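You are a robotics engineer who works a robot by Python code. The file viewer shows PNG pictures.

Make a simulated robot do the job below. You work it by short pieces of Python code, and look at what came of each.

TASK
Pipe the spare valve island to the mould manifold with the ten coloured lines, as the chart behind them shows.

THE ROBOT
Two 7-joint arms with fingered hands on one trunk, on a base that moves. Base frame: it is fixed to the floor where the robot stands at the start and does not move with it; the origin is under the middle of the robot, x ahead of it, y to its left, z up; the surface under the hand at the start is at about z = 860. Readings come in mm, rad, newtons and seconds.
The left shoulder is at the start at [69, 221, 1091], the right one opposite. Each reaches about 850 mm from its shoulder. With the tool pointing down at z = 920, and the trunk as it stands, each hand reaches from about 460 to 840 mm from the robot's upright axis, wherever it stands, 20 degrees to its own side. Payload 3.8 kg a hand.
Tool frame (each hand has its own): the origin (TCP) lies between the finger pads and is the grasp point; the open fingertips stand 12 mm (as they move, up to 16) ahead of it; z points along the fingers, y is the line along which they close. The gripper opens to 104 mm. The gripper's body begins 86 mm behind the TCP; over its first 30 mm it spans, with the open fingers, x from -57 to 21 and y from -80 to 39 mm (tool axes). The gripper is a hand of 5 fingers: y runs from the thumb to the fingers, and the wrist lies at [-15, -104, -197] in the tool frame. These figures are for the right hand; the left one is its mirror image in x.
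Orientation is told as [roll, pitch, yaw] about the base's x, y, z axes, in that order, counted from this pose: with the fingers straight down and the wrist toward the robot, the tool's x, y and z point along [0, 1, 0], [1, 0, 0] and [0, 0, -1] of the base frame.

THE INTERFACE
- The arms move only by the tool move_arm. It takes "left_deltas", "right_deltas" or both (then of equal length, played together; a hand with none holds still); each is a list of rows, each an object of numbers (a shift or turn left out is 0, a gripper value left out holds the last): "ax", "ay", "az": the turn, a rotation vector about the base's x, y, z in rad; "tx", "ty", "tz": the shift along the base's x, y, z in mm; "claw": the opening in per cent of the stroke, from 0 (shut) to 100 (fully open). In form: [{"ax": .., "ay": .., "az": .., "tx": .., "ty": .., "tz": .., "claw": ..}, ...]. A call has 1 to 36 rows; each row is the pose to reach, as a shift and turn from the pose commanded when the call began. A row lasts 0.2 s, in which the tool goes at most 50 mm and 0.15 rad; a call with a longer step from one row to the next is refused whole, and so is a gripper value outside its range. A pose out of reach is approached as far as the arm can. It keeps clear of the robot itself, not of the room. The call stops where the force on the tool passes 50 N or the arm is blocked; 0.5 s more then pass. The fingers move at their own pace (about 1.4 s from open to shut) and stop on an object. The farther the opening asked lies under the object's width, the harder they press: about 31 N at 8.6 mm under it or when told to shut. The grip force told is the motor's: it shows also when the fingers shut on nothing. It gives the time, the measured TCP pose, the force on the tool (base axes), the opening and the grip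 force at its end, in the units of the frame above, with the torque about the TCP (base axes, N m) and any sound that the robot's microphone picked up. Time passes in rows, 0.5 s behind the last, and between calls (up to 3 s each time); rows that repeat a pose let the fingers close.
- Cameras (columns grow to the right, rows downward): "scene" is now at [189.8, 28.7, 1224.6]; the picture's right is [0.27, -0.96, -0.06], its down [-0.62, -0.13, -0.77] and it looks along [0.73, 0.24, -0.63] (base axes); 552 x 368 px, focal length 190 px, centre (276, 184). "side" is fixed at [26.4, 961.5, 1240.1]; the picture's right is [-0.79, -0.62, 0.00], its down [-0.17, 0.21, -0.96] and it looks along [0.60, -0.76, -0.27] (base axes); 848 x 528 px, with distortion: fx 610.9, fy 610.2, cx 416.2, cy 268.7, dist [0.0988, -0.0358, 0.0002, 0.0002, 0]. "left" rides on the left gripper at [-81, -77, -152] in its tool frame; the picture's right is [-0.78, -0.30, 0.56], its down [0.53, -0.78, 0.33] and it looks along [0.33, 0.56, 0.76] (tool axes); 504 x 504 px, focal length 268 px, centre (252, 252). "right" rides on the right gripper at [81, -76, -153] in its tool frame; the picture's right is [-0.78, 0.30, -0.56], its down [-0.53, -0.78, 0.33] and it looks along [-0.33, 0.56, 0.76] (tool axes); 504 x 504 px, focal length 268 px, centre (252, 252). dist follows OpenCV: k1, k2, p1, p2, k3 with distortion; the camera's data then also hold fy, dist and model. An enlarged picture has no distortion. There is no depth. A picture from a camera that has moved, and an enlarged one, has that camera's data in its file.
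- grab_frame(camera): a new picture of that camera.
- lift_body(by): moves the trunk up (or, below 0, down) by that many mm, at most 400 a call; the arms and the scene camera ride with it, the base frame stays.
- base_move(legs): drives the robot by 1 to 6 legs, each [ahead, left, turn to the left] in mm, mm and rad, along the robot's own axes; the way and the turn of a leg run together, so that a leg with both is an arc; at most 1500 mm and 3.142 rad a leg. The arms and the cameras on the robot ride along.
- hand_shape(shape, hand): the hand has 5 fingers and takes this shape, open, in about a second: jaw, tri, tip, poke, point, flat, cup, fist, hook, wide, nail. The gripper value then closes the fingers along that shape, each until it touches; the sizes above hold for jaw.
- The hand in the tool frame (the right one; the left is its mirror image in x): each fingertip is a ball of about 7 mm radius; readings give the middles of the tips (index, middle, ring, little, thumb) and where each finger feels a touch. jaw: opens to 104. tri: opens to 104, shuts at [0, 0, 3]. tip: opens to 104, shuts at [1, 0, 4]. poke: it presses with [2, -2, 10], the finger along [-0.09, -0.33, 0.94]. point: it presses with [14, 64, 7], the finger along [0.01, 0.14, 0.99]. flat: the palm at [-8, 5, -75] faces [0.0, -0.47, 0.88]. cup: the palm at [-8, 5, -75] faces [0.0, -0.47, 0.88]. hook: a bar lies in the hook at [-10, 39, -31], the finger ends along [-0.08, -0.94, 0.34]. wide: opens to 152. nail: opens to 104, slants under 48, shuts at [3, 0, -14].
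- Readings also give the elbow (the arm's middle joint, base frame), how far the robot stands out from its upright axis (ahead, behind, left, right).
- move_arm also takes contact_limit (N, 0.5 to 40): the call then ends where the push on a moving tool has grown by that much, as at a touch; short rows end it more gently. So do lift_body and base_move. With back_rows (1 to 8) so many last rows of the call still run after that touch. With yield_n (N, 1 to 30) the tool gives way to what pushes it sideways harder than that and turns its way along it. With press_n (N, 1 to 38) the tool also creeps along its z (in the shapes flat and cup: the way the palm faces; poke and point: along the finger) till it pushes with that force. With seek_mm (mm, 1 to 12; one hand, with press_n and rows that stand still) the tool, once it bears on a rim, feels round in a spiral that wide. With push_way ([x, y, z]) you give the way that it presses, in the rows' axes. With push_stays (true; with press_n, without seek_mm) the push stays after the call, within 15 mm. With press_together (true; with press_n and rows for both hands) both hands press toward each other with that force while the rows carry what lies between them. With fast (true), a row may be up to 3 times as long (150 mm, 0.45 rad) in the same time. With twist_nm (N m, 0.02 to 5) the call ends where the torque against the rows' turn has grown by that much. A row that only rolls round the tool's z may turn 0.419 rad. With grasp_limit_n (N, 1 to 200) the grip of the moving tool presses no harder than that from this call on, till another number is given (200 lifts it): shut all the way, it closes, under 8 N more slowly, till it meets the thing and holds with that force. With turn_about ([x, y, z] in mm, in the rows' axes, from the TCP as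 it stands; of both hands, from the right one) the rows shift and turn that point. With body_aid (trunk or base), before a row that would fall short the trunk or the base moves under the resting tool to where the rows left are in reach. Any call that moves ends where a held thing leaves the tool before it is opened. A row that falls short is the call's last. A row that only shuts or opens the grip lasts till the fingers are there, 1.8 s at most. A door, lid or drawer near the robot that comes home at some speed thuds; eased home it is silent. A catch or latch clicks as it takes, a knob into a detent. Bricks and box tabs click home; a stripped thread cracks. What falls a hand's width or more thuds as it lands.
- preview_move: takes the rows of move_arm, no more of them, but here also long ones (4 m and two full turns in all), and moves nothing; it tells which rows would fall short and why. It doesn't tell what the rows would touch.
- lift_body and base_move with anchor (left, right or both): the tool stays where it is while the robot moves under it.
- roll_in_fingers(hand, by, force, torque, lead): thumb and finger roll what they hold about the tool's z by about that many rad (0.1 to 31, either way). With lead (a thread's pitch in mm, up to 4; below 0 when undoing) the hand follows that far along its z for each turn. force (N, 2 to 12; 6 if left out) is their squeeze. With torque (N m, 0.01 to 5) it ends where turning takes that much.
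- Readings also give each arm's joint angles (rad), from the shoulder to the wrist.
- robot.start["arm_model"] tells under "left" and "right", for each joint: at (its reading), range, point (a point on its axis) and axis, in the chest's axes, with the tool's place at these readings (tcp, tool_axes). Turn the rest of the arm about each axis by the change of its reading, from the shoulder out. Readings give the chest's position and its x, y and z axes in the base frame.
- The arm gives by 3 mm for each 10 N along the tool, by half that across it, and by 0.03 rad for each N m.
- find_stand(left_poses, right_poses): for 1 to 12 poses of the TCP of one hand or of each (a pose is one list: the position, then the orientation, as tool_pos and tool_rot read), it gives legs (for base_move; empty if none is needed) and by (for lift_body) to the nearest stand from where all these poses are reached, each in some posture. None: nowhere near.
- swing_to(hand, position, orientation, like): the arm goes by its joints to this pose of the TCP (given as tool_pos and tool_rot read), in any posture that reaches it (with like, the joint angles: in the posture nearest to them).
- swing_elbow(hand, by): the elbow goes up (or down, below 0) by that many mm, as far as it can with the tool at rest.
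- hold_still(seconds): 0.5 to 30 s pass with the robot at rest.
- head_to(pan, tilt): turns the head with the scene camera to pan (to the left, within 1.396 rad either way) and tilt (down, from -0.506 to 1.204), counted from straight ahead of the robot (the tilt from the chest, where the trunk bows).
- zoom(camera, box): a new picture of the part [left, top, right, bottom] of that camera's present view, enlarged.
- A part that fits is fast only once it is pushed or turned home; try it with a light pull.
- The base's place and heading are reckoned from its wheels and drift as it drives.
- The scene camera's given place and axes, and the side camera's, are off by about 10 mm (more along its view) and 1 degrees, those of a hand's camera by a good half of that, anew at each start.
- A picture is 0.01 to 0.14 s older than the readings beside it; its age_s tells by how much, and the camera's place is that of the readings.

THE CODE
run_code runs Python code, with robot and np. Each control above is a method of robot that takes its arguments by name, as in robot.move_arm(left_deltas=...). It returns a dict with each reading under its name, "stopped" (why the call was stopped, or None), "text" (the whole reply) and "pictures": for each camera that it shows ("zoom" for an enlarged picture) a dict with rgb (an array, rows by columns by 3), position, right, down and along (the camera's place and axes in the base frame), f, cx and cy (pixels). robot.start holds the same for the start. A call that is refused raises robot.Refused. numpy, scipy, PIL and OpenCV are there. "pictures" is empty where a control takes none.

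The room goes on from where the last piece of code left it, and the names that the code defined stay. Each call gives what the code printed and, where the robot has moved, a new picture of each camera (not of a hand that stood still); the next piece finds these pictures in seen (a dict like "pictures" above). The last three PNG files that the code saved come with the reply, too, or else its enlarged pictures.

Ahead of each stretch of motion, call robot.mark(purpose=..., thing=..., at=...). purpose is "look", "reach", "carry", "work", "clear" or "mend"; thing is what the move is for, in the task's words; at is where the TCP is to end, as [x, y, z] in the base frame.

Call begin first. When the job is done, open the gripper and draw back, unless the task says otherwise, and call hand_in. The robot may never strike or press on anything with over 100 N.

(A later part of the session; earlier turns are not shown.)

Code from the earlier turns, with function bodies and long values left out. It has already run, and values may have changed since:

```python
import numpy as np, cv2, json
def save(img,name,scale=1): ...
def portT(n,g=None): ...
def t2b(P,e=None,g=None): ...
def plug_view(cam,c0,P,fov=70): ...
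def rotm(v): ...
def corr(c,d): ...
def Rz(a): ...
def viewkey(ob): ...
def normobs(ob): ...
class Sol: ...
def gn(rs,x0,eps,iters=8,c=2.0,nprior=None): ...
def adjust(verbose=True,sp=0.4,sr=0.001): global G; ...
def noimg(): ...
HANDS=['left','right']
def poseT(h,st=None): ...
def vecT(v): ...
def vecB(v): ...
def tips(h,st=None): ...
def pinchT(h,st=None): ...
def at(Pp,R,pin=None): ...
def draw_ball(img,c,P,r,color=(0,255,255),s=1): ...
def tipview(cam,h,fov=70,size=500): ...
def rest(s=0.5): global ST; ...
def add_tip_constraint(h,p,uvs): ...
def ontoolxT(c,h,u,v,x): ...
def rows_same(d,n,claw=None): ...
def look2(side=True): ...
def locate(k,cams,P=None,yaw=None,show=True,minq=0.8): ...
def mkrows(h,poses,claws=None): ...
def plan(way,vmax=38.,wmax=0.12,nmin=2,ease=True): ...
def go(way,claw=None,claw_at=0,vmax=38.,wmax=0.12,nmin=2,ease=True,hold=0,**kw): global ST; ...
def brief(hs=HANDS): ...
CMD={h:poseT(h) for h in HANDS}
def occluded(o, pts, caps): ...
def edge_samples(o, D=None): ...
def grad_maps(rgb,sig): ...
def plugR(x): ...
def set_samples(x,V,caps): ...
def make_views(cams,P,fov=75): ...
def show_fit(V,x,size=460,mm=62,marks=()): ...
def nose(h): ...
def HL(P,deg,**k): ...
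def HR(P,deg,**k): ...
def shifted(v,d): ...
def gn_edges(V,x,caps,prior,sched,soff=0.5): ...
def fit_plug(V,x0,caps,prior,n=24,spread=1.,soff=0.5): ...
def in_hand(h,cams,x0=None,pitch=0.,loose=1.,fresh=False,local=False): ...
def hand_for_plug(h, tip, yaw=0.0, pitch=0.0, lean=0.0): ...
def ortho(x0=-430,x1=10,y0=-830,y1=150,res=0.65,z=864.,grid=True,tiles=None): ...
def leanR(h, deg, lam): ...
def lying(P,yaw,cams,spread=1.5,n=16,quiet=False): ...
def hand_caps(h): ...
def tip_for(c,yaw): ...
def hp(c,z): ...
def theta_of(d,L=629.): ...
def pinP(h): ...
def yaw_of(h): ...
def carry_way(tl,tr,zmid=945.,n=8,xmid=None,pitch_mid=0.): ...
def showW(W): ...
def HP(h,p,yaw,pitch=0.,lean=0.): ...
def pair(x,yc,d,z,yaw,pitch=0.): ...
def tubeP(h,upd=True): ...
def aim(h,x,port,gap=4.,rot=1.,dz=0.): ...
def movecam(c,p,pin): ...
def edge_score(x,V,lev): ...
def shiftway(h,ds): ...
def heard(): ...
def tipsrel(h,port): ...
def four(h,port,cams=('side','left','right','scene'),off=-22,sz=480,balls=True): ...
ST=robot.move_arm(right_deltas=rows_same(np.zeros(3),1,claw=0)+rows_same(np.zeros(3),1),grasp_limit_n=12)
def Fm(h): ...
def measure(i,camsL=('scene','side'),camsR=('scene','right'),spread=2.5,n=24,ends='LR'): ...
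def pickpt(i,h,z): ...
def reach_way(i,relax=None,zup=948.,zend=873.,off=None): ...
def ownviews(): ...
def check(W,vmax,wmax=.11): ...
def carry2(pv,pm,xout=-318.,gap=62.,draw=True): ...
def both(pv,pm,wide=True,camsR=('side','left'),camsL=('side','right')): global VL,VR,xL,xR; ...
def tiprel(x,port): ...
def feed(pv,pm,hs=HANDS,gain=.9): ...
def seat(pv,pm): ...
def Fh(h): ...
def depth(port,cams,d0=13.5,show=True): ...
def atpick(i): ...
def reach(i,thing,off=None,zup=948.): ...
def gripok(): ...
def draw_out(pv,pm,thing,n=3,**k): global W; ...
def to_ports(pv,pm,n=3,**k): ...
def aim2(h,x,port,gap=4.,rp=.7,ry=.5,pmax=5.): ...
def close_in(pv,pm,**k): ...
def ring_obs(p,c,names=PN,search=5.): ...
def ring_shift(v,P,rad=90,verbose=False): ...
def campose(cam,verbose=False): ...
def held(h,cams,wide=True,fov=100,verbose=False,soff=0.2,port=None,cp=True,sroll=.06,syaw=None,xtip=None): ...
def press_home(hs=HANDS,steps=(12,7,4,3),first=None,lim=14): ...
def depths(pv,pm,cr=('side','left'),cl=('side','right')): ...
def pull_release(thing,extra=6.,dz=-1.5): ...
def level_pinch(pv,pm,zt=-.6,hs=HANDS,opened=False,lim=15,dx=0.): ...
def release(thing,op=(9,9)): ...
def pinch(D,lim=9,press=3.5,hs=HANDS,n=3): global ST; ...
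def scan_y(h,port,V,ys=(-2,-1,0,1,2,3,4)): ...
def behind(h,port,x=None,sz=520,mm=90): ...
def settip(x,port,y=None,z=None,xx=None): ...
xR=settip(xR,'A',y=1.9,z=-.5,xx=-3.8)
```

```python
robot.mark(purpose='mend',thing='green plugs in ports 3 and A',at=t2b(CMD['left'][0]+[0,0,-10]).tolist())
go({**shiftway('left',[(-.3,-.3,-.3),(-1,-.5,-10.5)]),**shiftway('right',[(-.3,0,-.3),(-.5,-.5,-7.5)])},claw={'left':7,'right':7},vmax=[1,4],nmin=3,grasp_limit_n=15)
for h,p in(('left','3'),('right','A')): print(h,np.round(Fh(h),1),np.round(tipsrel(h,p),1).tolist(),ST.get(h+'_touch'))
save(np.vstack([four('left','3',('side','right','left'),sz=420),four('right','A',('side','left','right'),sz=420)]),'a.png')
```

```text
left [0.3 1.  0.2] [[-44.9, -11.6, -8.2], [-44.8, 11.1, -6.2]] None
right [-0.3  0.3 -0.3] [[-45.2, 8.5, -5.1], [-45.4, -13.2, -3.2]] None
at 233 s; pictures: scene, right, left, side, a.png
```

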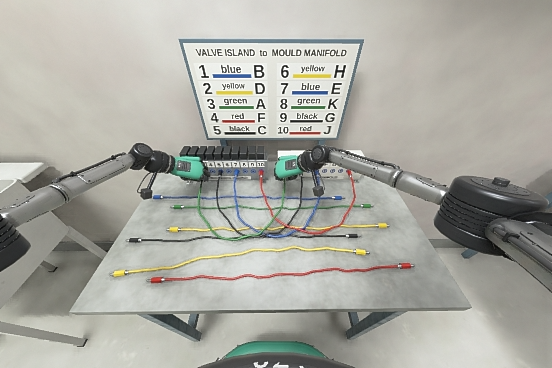

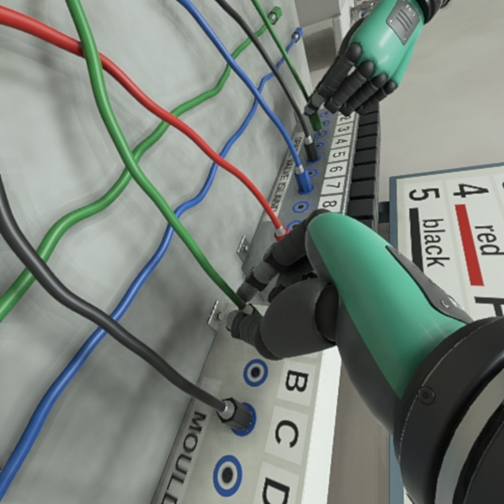

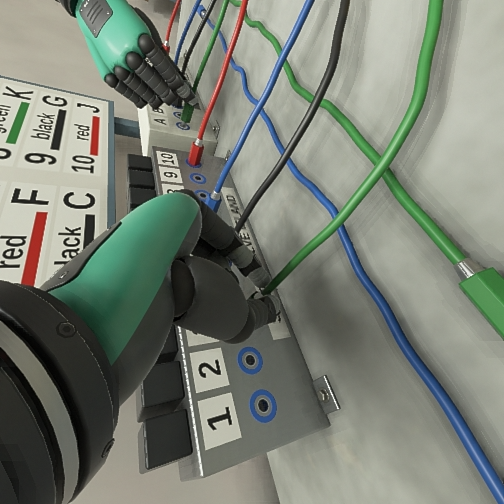

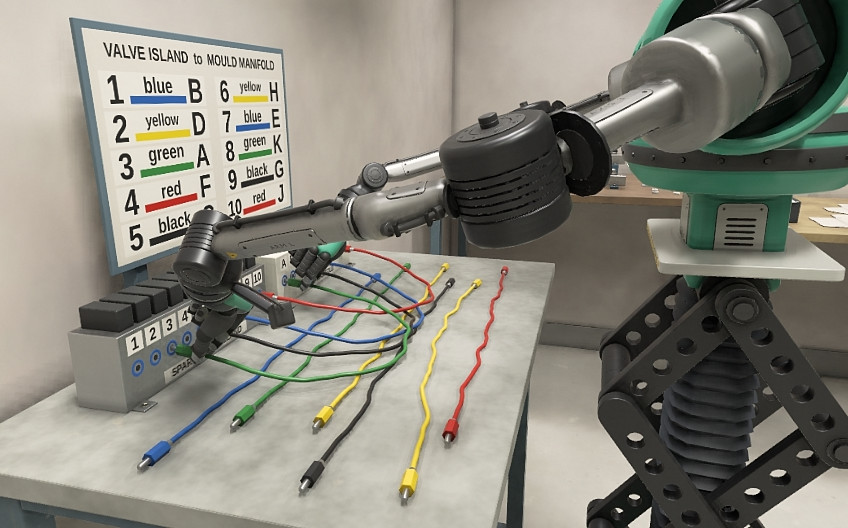

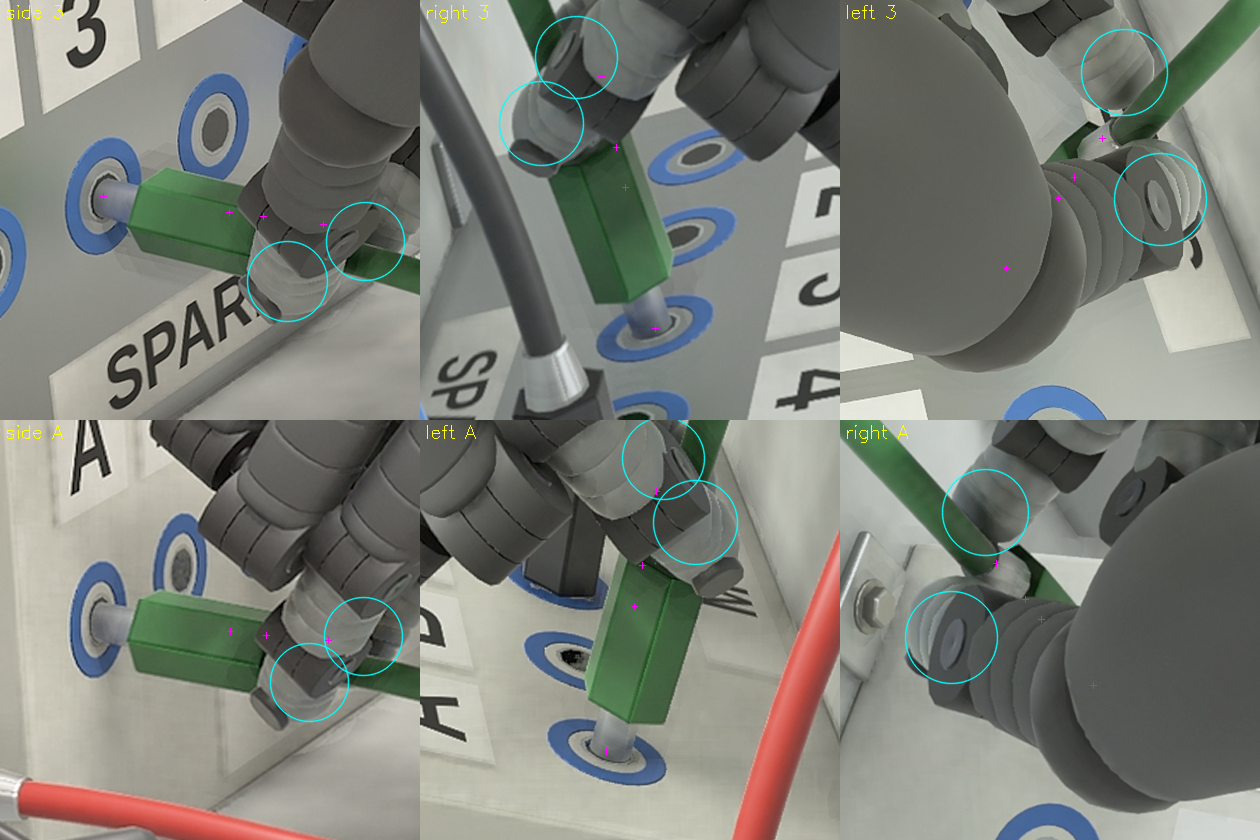

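```python
go({**shiftway('left',[(0,0,.8)]),**shiftway('right',[(0,1.0,0)])},claw={'left':0,'right':0},nmin=2,grasp_limit_n=15)
go({**shiftway('left',[(.5,0,4.0)]),**shiftway('right',[(.5,0,4.0)])},nmin=2)
for h,p in(('left','3'),('right','A')): print(h,np.round(Fh(h),1),ST[h+'_gripper_force'],np.round(tipsrel(h,p),1).tolist(),ST.get(h+'_touch'))
save(np.vstack([four('left','3',('side','right','left'),sz=420),four('right','A',('side','left','right'),sz=420)]),'a.png')
```

```text
left [-1.4 -0.7 -1.3] 12.7 [[-45.0, -8.3, -3.1], [-44.4, 9.3, -0.9]] [[-0.4, 2.1, 6.1], None, None, None, [1.1, -3.6, 5.0]]
right [-2.5 -0.7 -0.9] 15.0 [[-46.3, 8.4, -0.4], [-46.1, -7.5, 0.3]] [[0.2, 4.5, 4.6], None, None, None, [-0.6, -2.9, 3.3]]
at 235 s; pictures: scene, right, left, side, a.png
```

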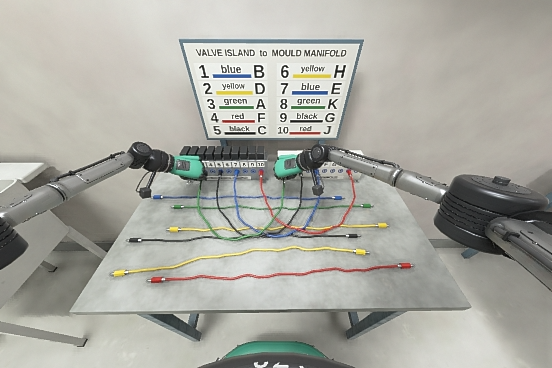

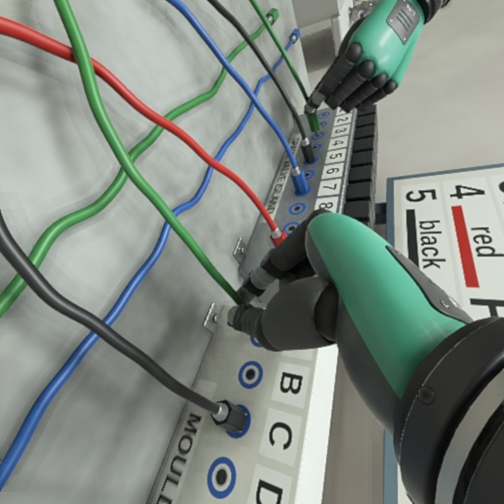

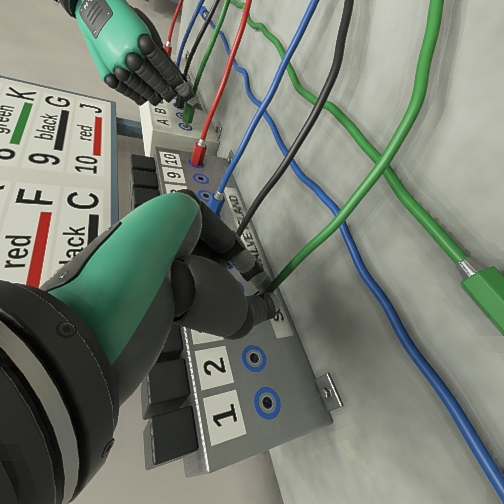

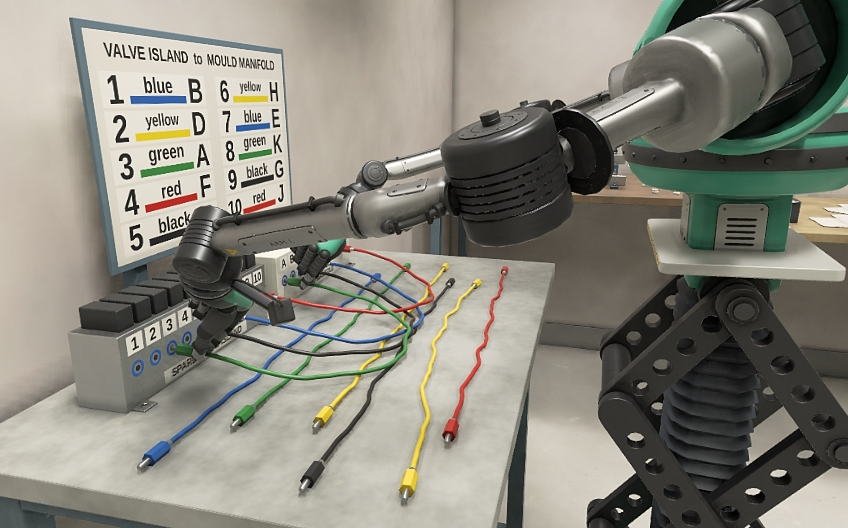

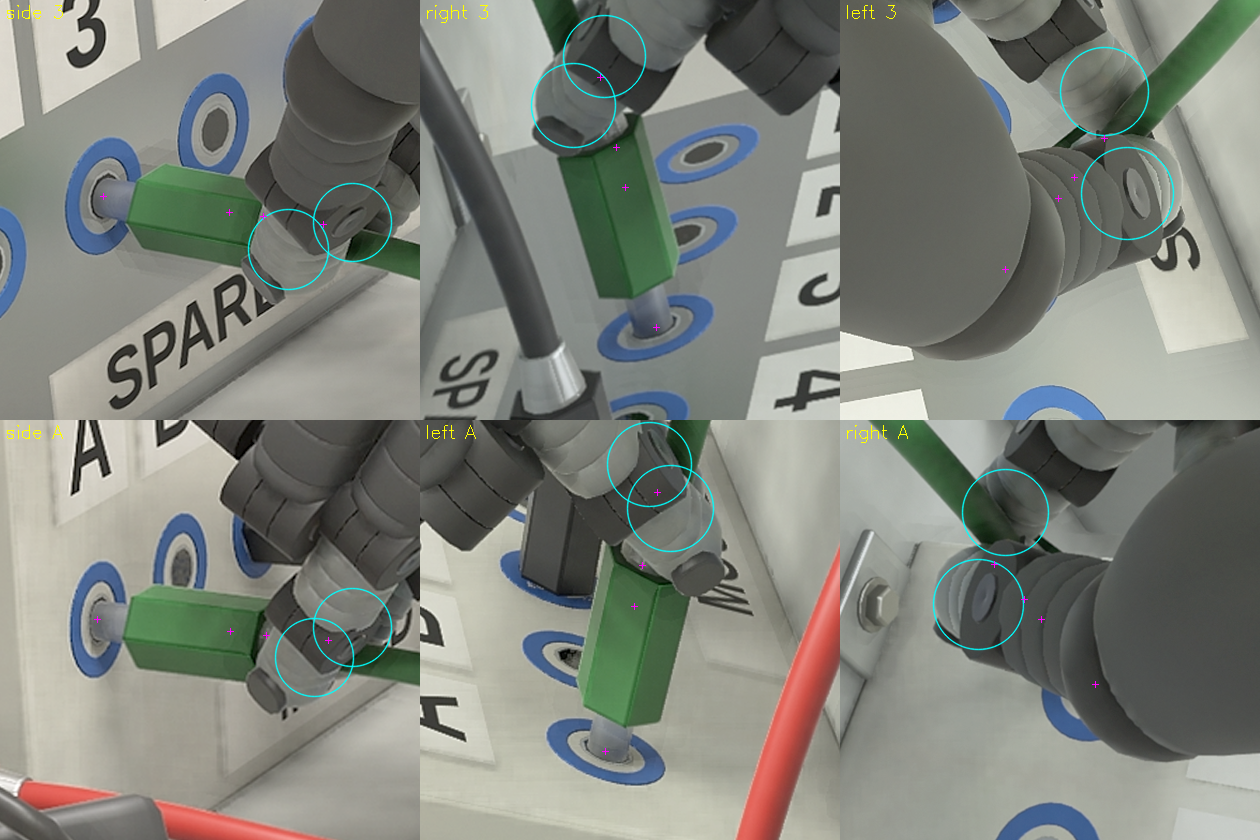

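```python
robot.mark(purpose='work',thing='green plugs into ports 3 and A',at=t2b(HL(portT('3')+[-33,0,0],0)[0]).tolist())
sn=press_home(first={'left':(-.5,2.2),'right':(-.3,0.3)},lim=15,steps=(11,8,4,3))
seat('3','A');depths('3','A')
```

```text
0 []  | left F [-10.   -0.6  -1.1] x -39.0 gf 15.4 tips [-1.6  6.9  4. ] [  0.1 -10.7   2.5] | right F [-10.6  -1.3  -0.5] x -38.6 gf 14.9 tips [1.1 7.5 4.7] [ 1.5 -8.4  4.6]
1 ['heard: snap, snap']  | left F [-15.3   0.4  -0.2] x -32.8 gf 15.5 tips [-1.6  6.9  4. ] [-0.9 -9.6  3. ] | right F [-12.9  -0.7  -0.3] x -31.8 gf 14.9 tips [1.1 7.5 4.7] [ 1.5 -8.4  4.6]
left pads [[-34.3, -8.5, 1.6], [-34.2, 8.0, 2.8]]
right pads [[-33.5, 6.9, 1.0], [-33.9, -9.0, 0.9]]
3 depth [13.8  0.   0.2] ypr [0.2 0.7 0.6] 43 [('side', (4, [0.0, -0.1])), ('right', (5, [-0.0, 0.1]))]
A depth [14.  -0.   0.1] ypr [-0.2  0.3  2.5] 45 [('side', (3, [0.1, -0.1])), ('left', (3, [-0.0, -0.0]))]
at 237 s; pictures: scene, right, left, side, a.png, b.png
```

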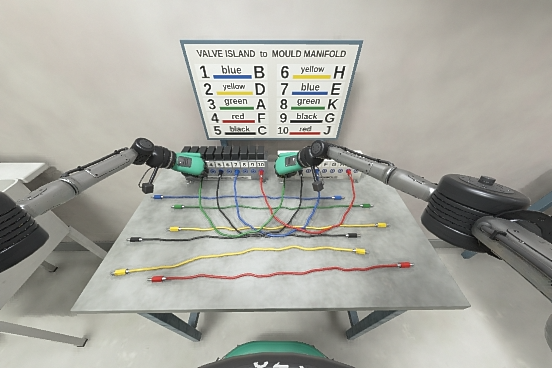

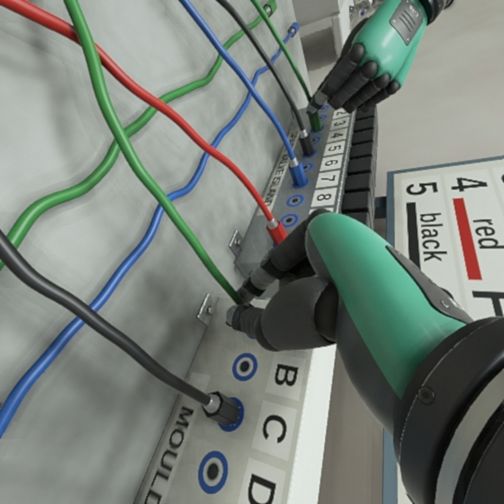

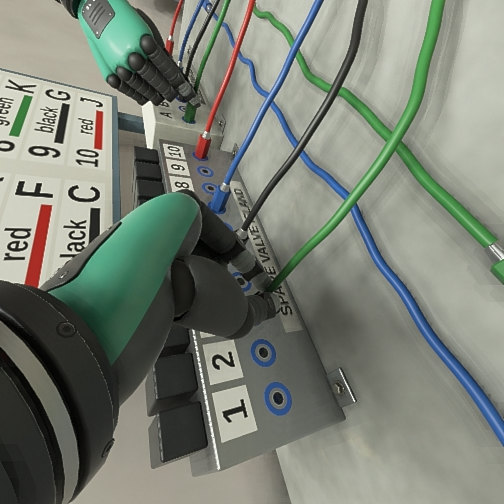

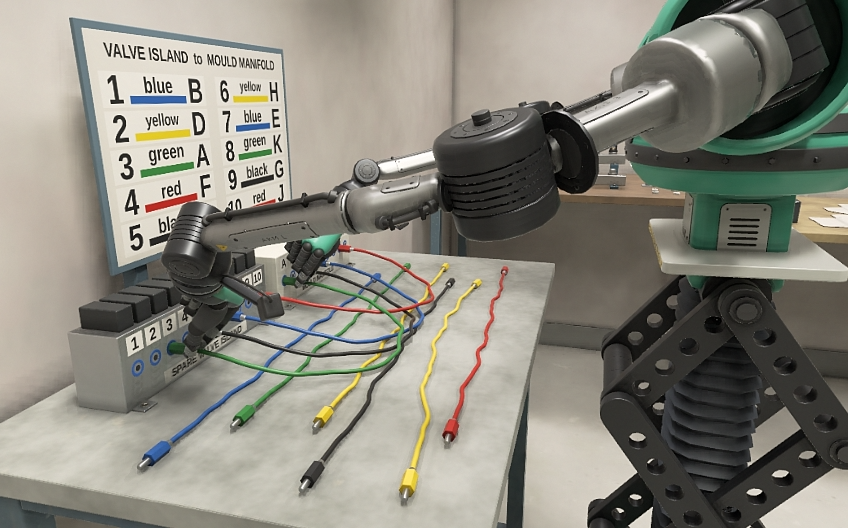

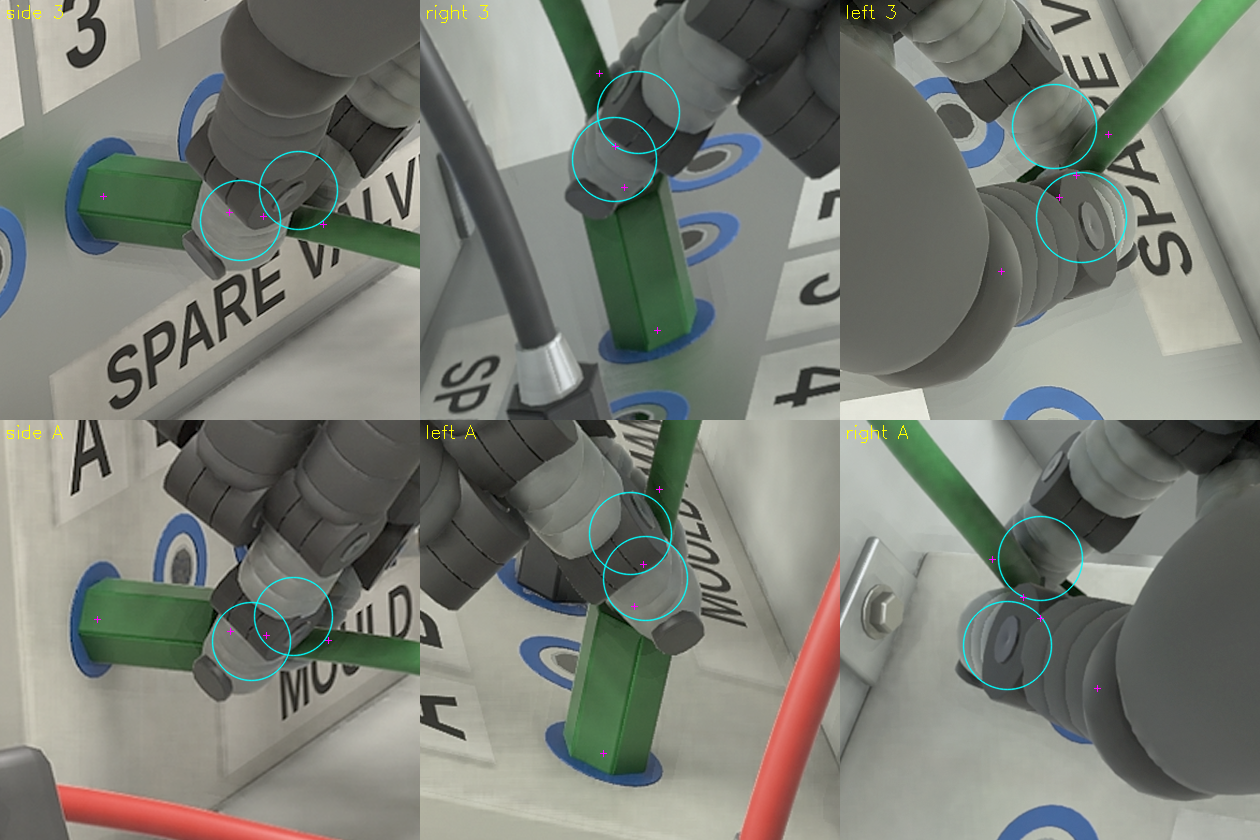

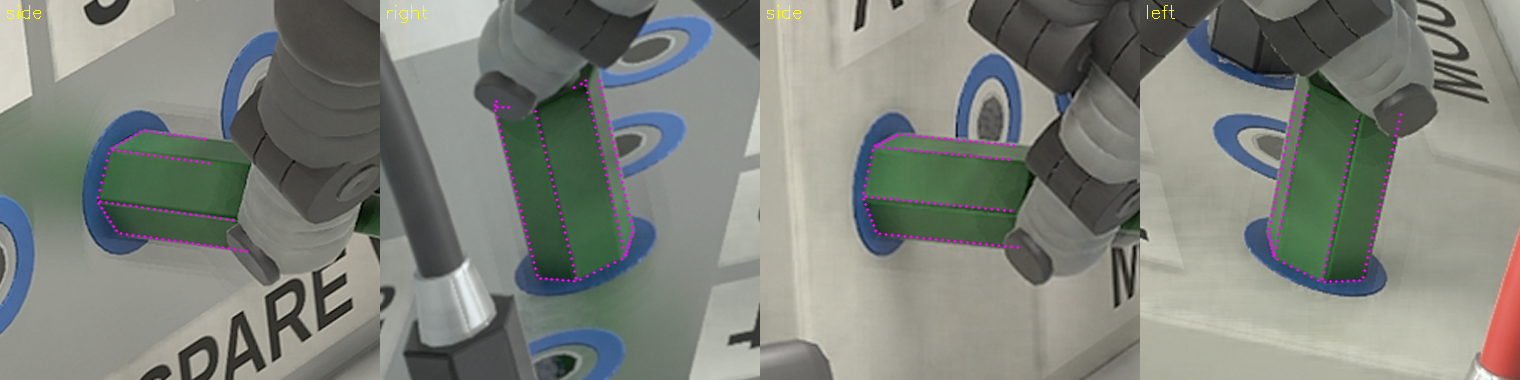

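```python
def pull(thing,extra=6.,dz=0.):
    W={};ff={'left':-1,'right':1}
    for h in HANDS:
        F=Fh(h);W.update(shiftway(h,[(F[0]*.52-extra,ff[h]*2.2,dz)]))
    robot.mark(purpose='work',thing='light pull on '+thing,at=t2b(W['left'][-1][0]).tolist())
    go(W,vmax=5)
    print('pull',[np.round(Fh(h),1) for h in HANDS],[round(float(np.linalg.norm(tips(h)[0]-tips(h)[1])),1) for h in HANDS],heard())
    return min(Fh(h)[0] for h in HANDS)
f=pull('the green plugs in 3 and A')
depths('3','A')
save(measure(3,camsR=('scene','right')),'a.png')
save(ortho(),'c.png')
```

```text
pull [array([1.1, 2.6, 0.9]), array([ 3. , -0.9,  0.1])] [16.3, 15.9] []
3 depth [13.9  0.1  0.1] ypr [1.2 0.5 0.2] 53 [('side', (4, [0.0, -0.1])), ('right', (5, [-0.0, 0.0]))]
A depth [14.   0.   0.1] ypr [0.  0.7 2.4] 52 [('side', (3, [0.0, -0.1])), ('left', (3, [-0.0, 0.0]))]
lying [-144.6    3.6  867. ] [89.8 -0.1  1.2] 71 [-0.  -0.1 -0.  -0.3]
lying [-144.4 -669.5  866.8] [-90.4   0.6  -2.6] 22 [ 0. -0.]
at 238 s; pictures: scene, side, b.png, a.png, c.png
```

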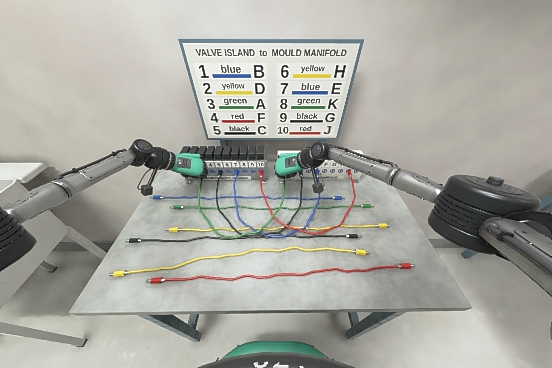

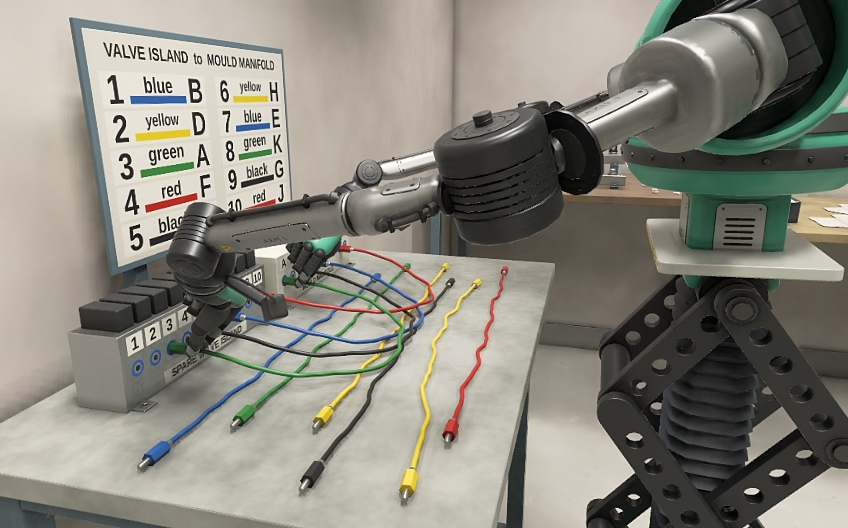

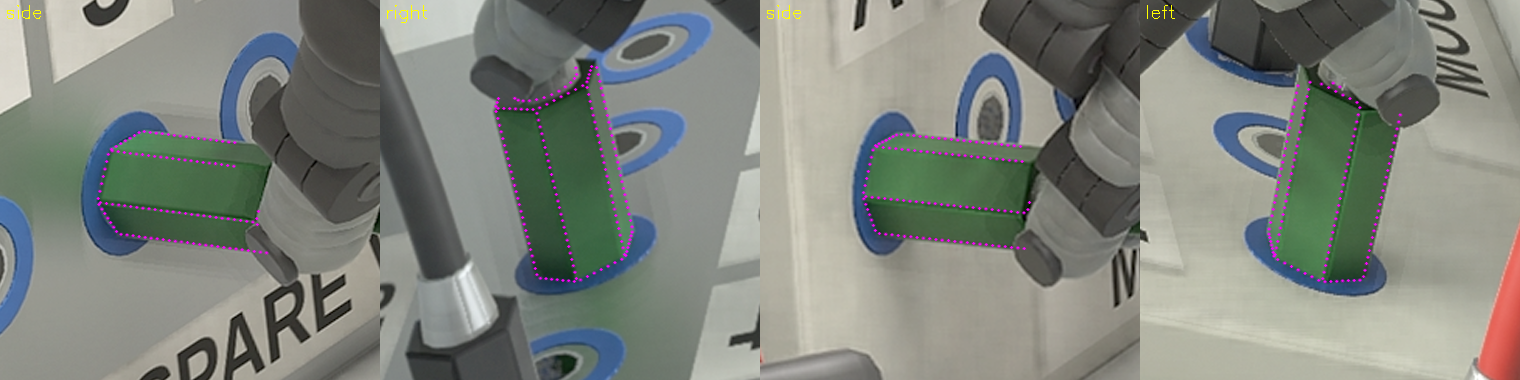

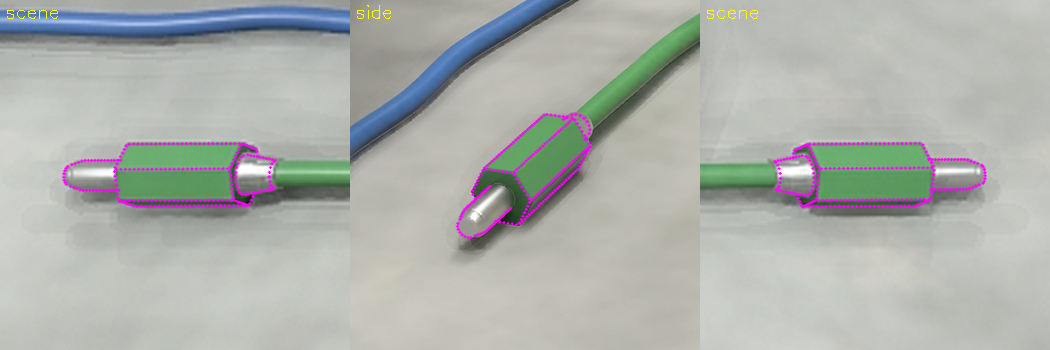

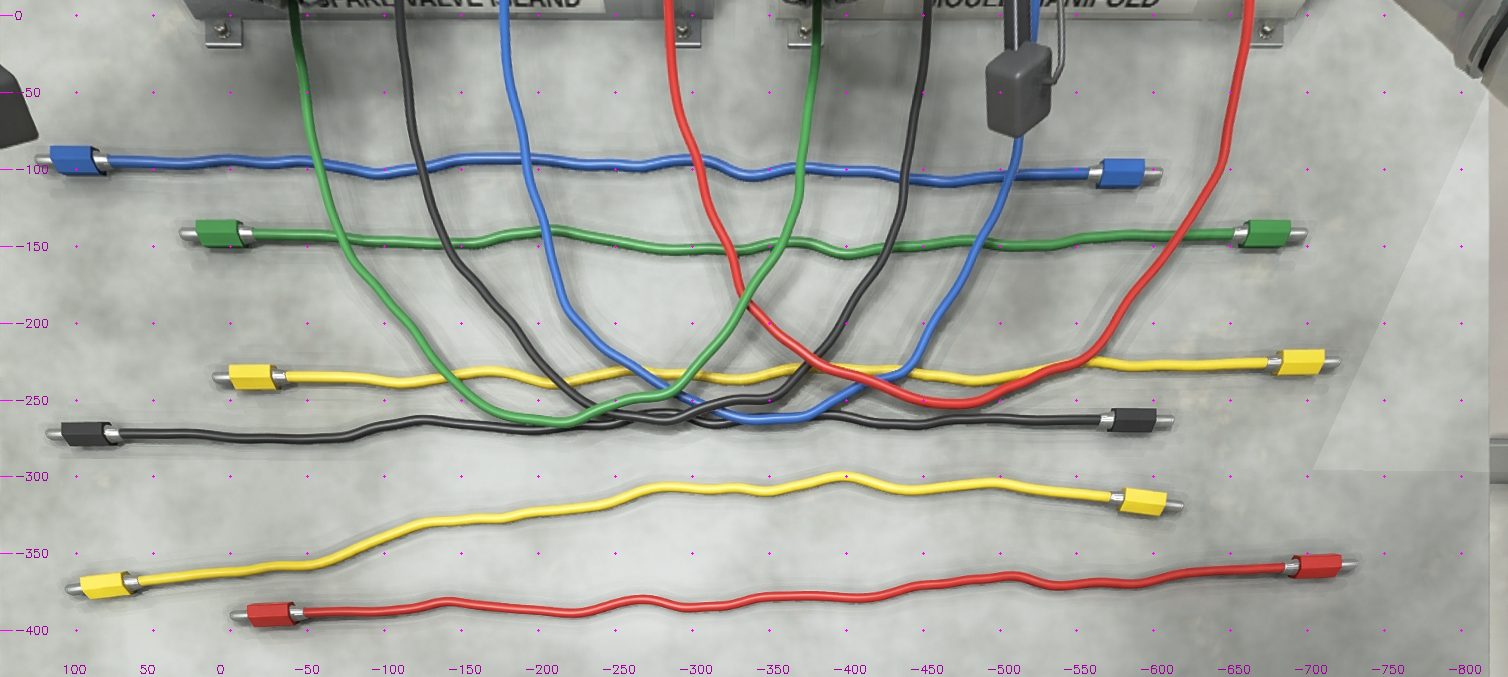

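```python
go({**shiftway('left',[(-6,.5,0)]),**shiftway('right',[(-4,0,0)])},vmax=4)
print('pull',[np.round(Fh(h),1) for h in HANDS],[round(float(np.linalg.norm(tips(h)[0]-tips(h)[1])),1) for h in HANDS],heard())
depths('3','A')
```

```text
pull [array([7.8, 0.3, 0.3]), array([ 7. , -1.2, -0.3])] [18.6, 15.9] []
3 depth [13.9  0.3  0.1] ypr [1.8 0.7 0.4] 62 [('side', (4, [0.0, -0.1])), ('right', (5, [0.0, 0.1]))]
A depth [14.1  0.1  0.2] ypr [0.2 1.4 1.9] 56 [('side', (3, [0.1, -0.1])), ('left', (3, [0.0, -0.0]))]
at 239 s; pictures: scene, left, side, b.png
```

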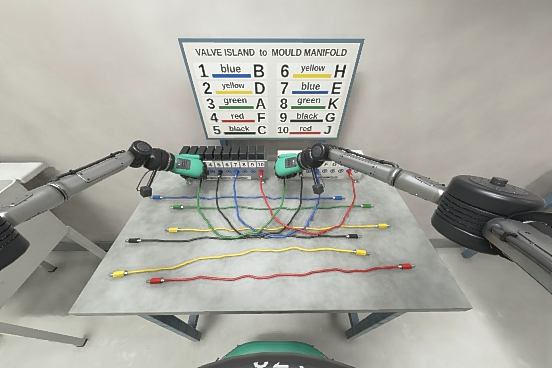

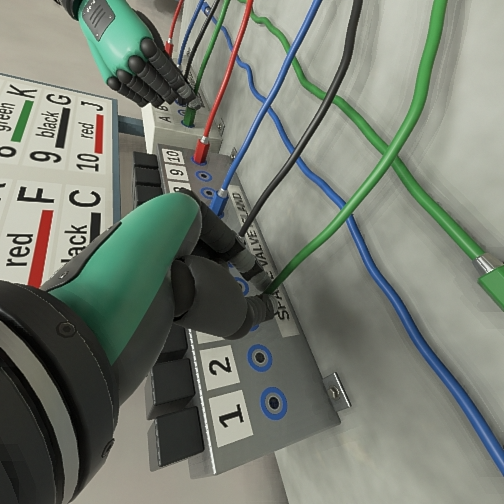

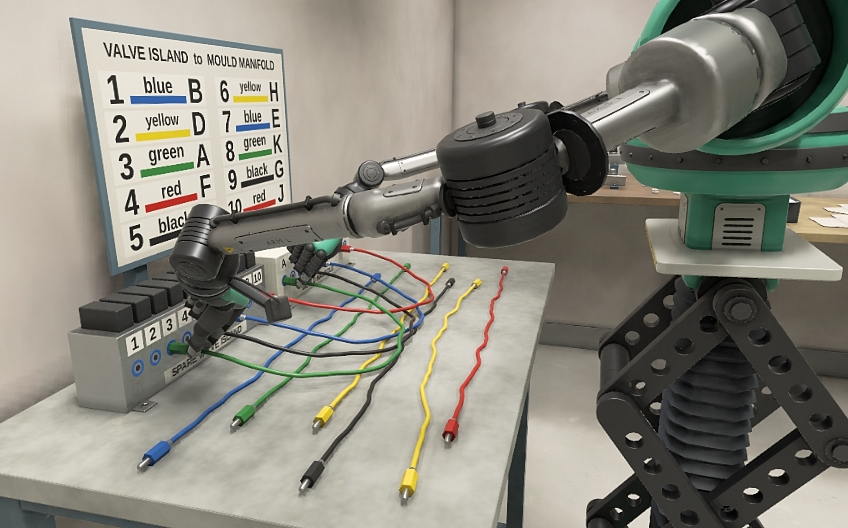

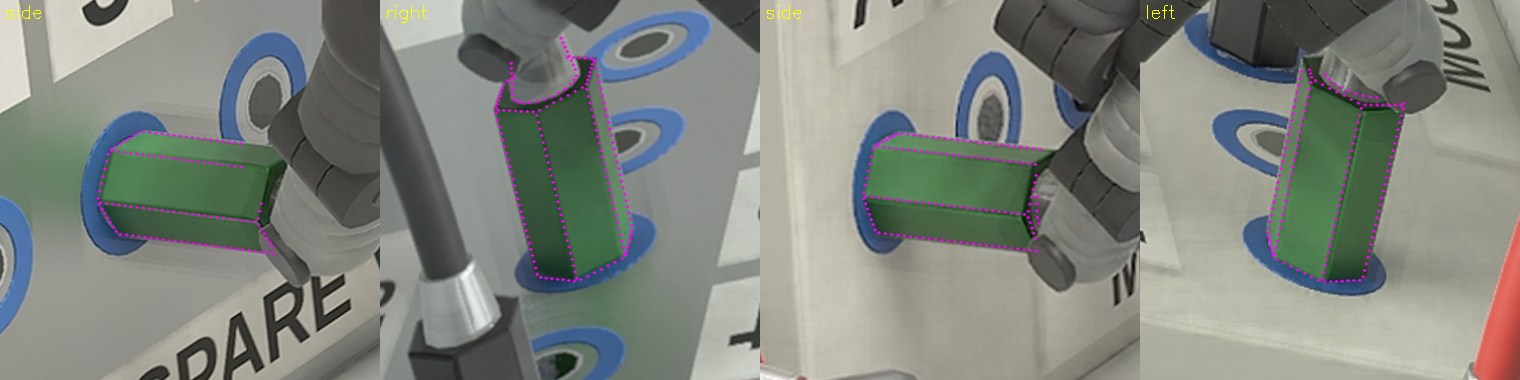

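```python
release('green line at 3 and A')
D=reach(3,'green line for 8 and K')
```

```text
t 245.1 stopped None []
  left pinch [-142.5  -17.1  872.3] err [ 2.1 -0.3 -0.7] F [0.2 0.6 0.4] w 10.1 gf 0.1 tips [-0.3 11.7  4.3] [  0.2 -12.8   2.6] q [ 0.98  0.88 -1.42  1.63  0.25 -1.29  0.87]
  right pinch [-143.2 -651.1  872.2] err [ 1.  -2.1 -0.8] F [-0.7  0.1  0.6] w 8.5 gf 0.2 tips [ 0.1 12.6  3.7] [  0.3 -12.6   2.6] q [ 1.    0.81 -1.44  1.6   0.25 -1.31  0.86]
lying [-144.     2.9  866.8] [90.  -0.3  1.6] 54 [-0.1 -0.1  0.1 -0. ]
left to go [-1.7 -0.1] z 872.3 seen shift [ 0.6 -0.7]
lying [-145.5 -667.7  866.8] [-92.    0.5   0. ] 18 [0. 0.]
right to go [-2.  3.] z 872.2 seen shift [-1.1  1.8]
at 245 s; pictures: scene, right, left, side, a.png
```

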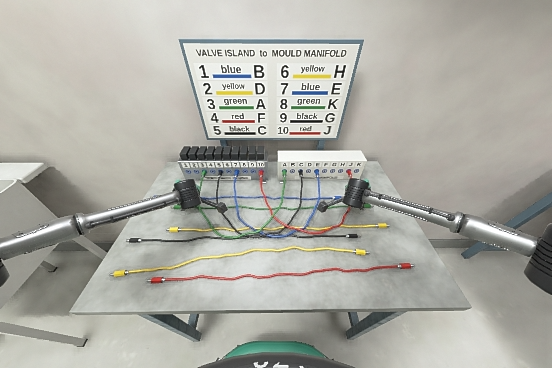

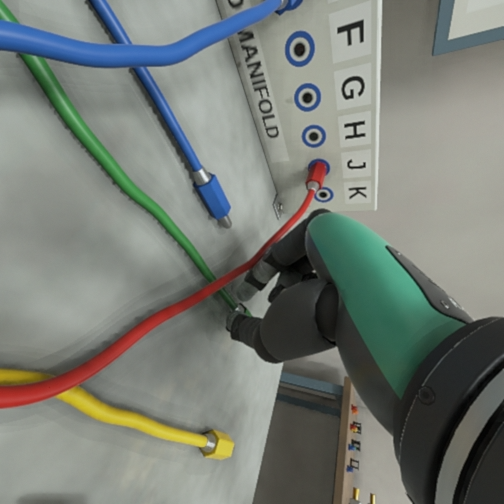

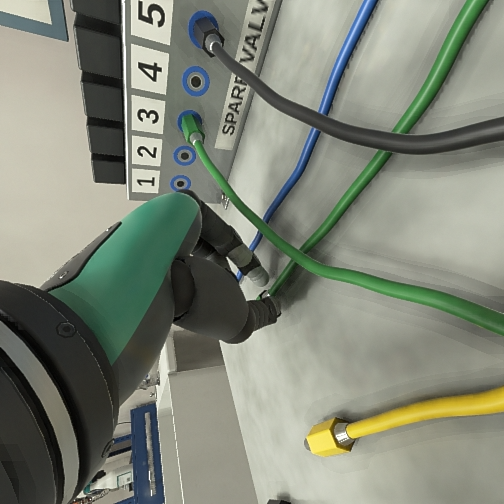

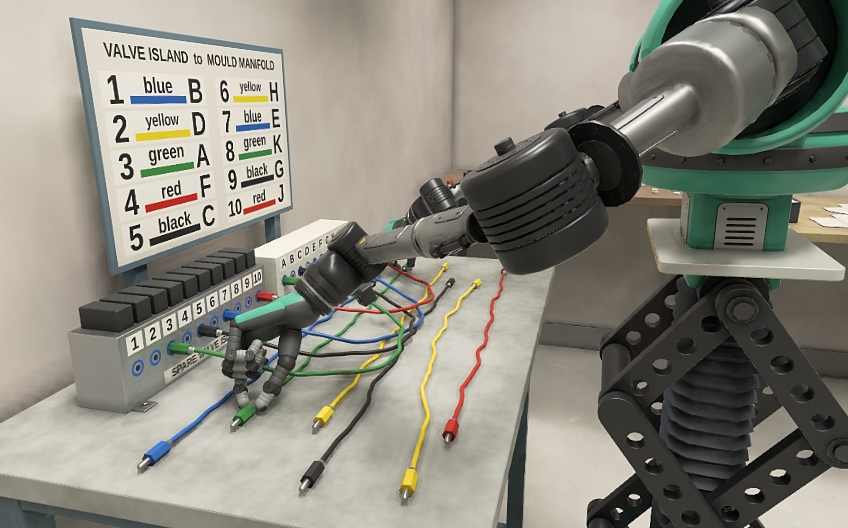

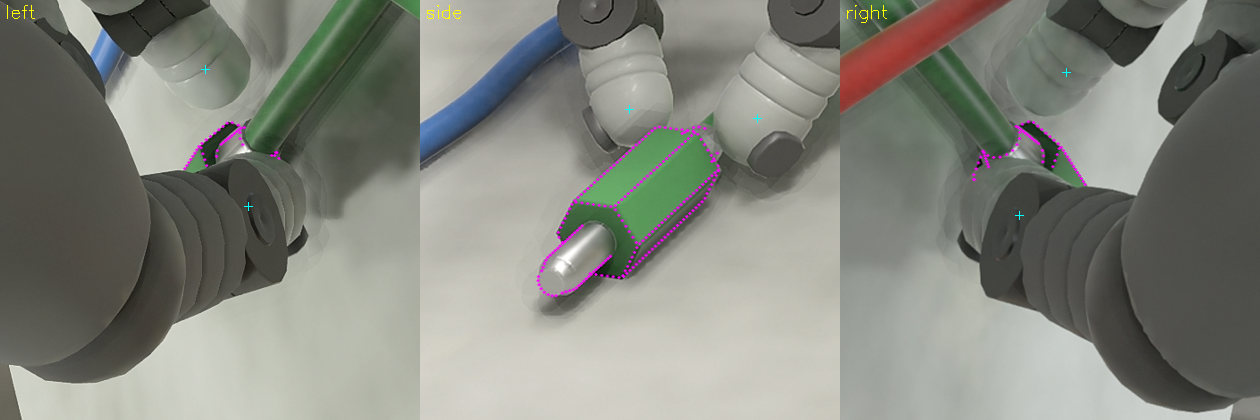

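```python
D['right']=np.array([-1.6,2.4])
pinch(D,press=4.)
if gripok(): draw_out('8','K','green line to ports 8 and K')
```

```text
t 246.7 stopped None ['left_mean force: [0.65, 0.21, 4.94]', 'left_touch: [[-1.3, 8.2, 10.0], -, -, -, [0.6, -2.6, 6.0]]', 'right_mean force: [1.22, 0.25, 5.01]', 'right_touch: [[2.7, 9.6, 11.6], -, -, -, [-0.1, -3.5, 5.5]]']
  left pinch [-144.6  -16.2  869.9] err [0. 0. 0.] F [ 0.6 -0.3  5.8] w 0.1 gf 8.8 tips [-1.2  9.2  4.5] [ 0.7 -8.   4.4] q [ 0.97  0.87 -1.42  1.63  0.24 -1.29  0.88]
  right pinch [-144.9 -647.6  870.3] err [0. 0. 0.] F [ 1.1 -0.   6.1] w 0.0 gf 8.8 tips [0.8 8.7 4.7] [-0.1 -7.8  2.9] q [ 1.    0.8  -1.44  1.59  0.23 -1.31  0.87]
t 249.6 stopped None ['left_touch: [[-1.0, 3.8, 7.7], -, -, -, [0.3, -2.1, 6.9]]', 'right_touch: [[-0.1, 4.3, 7.0], -, -, -, [-0.1, -2.4, 7.4]]']
  left pinch [-317.3  -83.4  962.3] err [ 0.8 -0.8 -2.6] F [0.  0.3 0.4] w 0.1 gf 4.2 tips [-1.2  9.2  4.5] [ 0.7 -8.   4.4] q [ 0.91  1.23 -1.45  2.49  0.16 -1.58  0.9 ]
  right pinch [-319.6 -676.5  962.2] err [-1.6  0.  -2.7] F [-0.  -0.3 -0.5] w 0.0 gf 3.8 tips [0.8 8.7 4.7] [ 0.  -8.   4.5] q [ 0.92  1.51 -1.45  2.47  0.2  -1.26  0.85]
at 250 s; pictures: scene, right, left, side, a.png
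```

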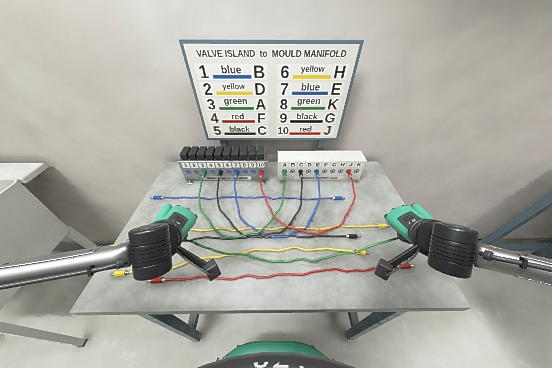

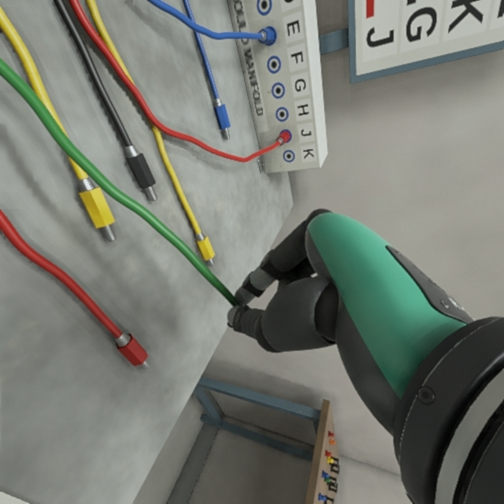

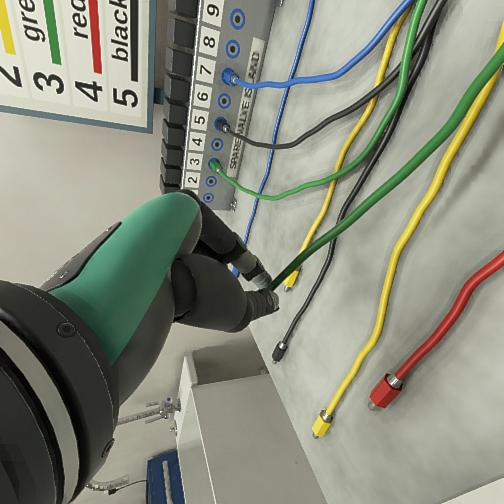

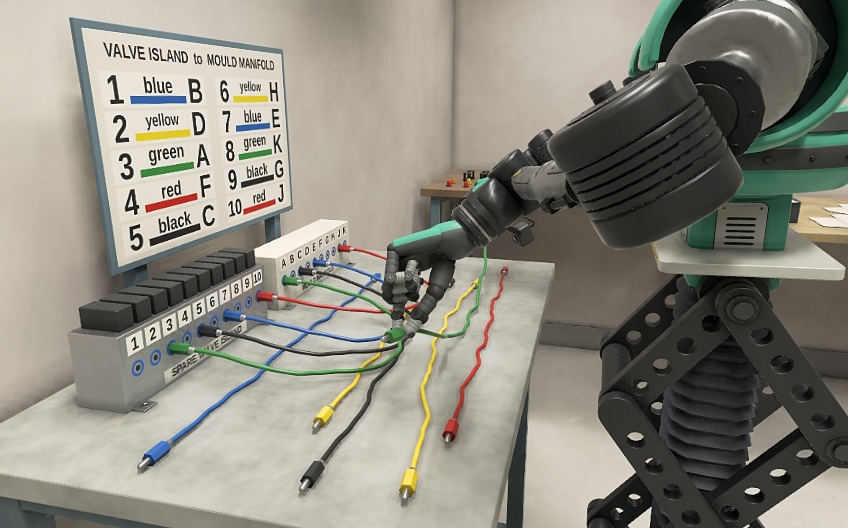

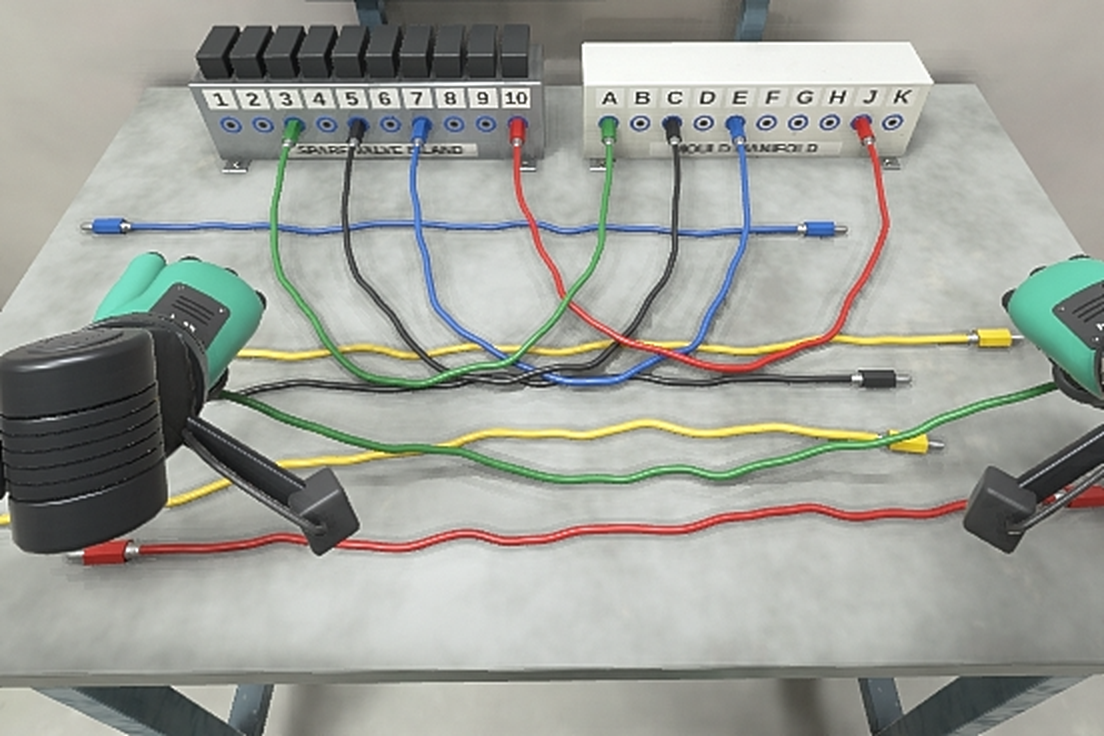

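```python
def carry2(pv,pm,xout=-318.,gap=62.,draw=True,y0=None):
    a,b=pinP('left'),pinP('right');ya,yb=yaw_of('left'),yaw_of('right')
    tl=portT(pv)+[-gap,0,2.5];tr=portT(pm)+[-gap,0,2.5];d0=np.linalg.norm((a-b)[:2]);d1=tl[1]-tr[1];y0=(a[1]+b[1])/2 if y0 is None else y0;y1=(tl[1]+tr[1])/2;dy=y1-y0
    ws=[];xa=min(.12*(xout-a[0]),0)
    ws.append((HP('left',[a[0]+xa,a[1]-4,922],ya-1),HP('right',[b[0]+xa,b[1]+4,922],yb+1)))
    ws.append(pair(xout+22,y0+.2*dy,d0-13,942,84))
    ws+=[pair(xout,y0+.42*dy,594,965,76,0),pair(-268,y0+.65*dy,586,990,60,4),pair(-205,y0+.85*dy,586-.45*(586-d1),990,36,8),pair(-135,y0+.97*dy,586-.85*(586-d1),966,14,5),pair(-84,y1,d1+4,944,2,0)]
    return {'left':[w[0] for w in ws]+[HP('left',tl,0,-1.5)],'right':[w[1] for w in ws]+[HP('right',tr,0,-1.5)]}
VC=[20,30,30,30,32,32,28,14]
W=carry2('8','K',y0=(-16.2-647.6)/2)
to_ports('8','K',camsR=('left',))
```

```text
t 254.0 stopped None ['left_touch: [[-1.5, 3.9, 7.3], -, -, -, [-0.6, -3.2, 7.1]]', 'right_touch: [[0.4, 3.3, 7.7], -, -, -, [0.8, -4.1, 8.2]]']
  left pinch [ -61.3 -223.8  909.7] err [ 0.7 -0.1 -3. ] F [ 1.2 -0.1  0.1] w 0.1 gf 4.0 tips [-1.2  9.2  4.5] [ 0.7 -8.   4.4] q [ 1.25  0.7  -1.58  1.3   1.82 -0.5  -1.44]
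  right pinch [ -61.8 -667.   908.1] err [ 0.2  0.1 -4.6] F [-0.1  0.1  0.2] w 0.0 gf 4.1 tips [1.3 7.2 5.1] [ -0.4 -10.    3.3] q [ 1.09  0.86 -1.26  0.97  2.16 -0.87 -2.1 ]
left tip [-14.3   2.8  -3.2] ypr [4.4 3.4 2.6] tube [-60.7  -0.7  -4.2] ->c [19.5 -0.1 -1.8] hand y/p [ 0.1 -1.5] [56, 56, 56, 55, 51] off [0. 0. 0. 0.] [('side', (6, [0.1, -0.2])), ('right', (6, [0.0, 0.0]))]
right tip [-12.7   1.   -4.2] ypr [-0.2  2.2 -0.9] tube [-58.4   1.2  -5.9] ->c [18.7 -0.  -0.1] hand y/p [-0.2 -1.7] [23, 23, 17, 16, 13] off [-0. -0.] [('left', (3, [-0.0, 0.0]))]
at 254 s; pictures: scene, right, left, side, a.png
```

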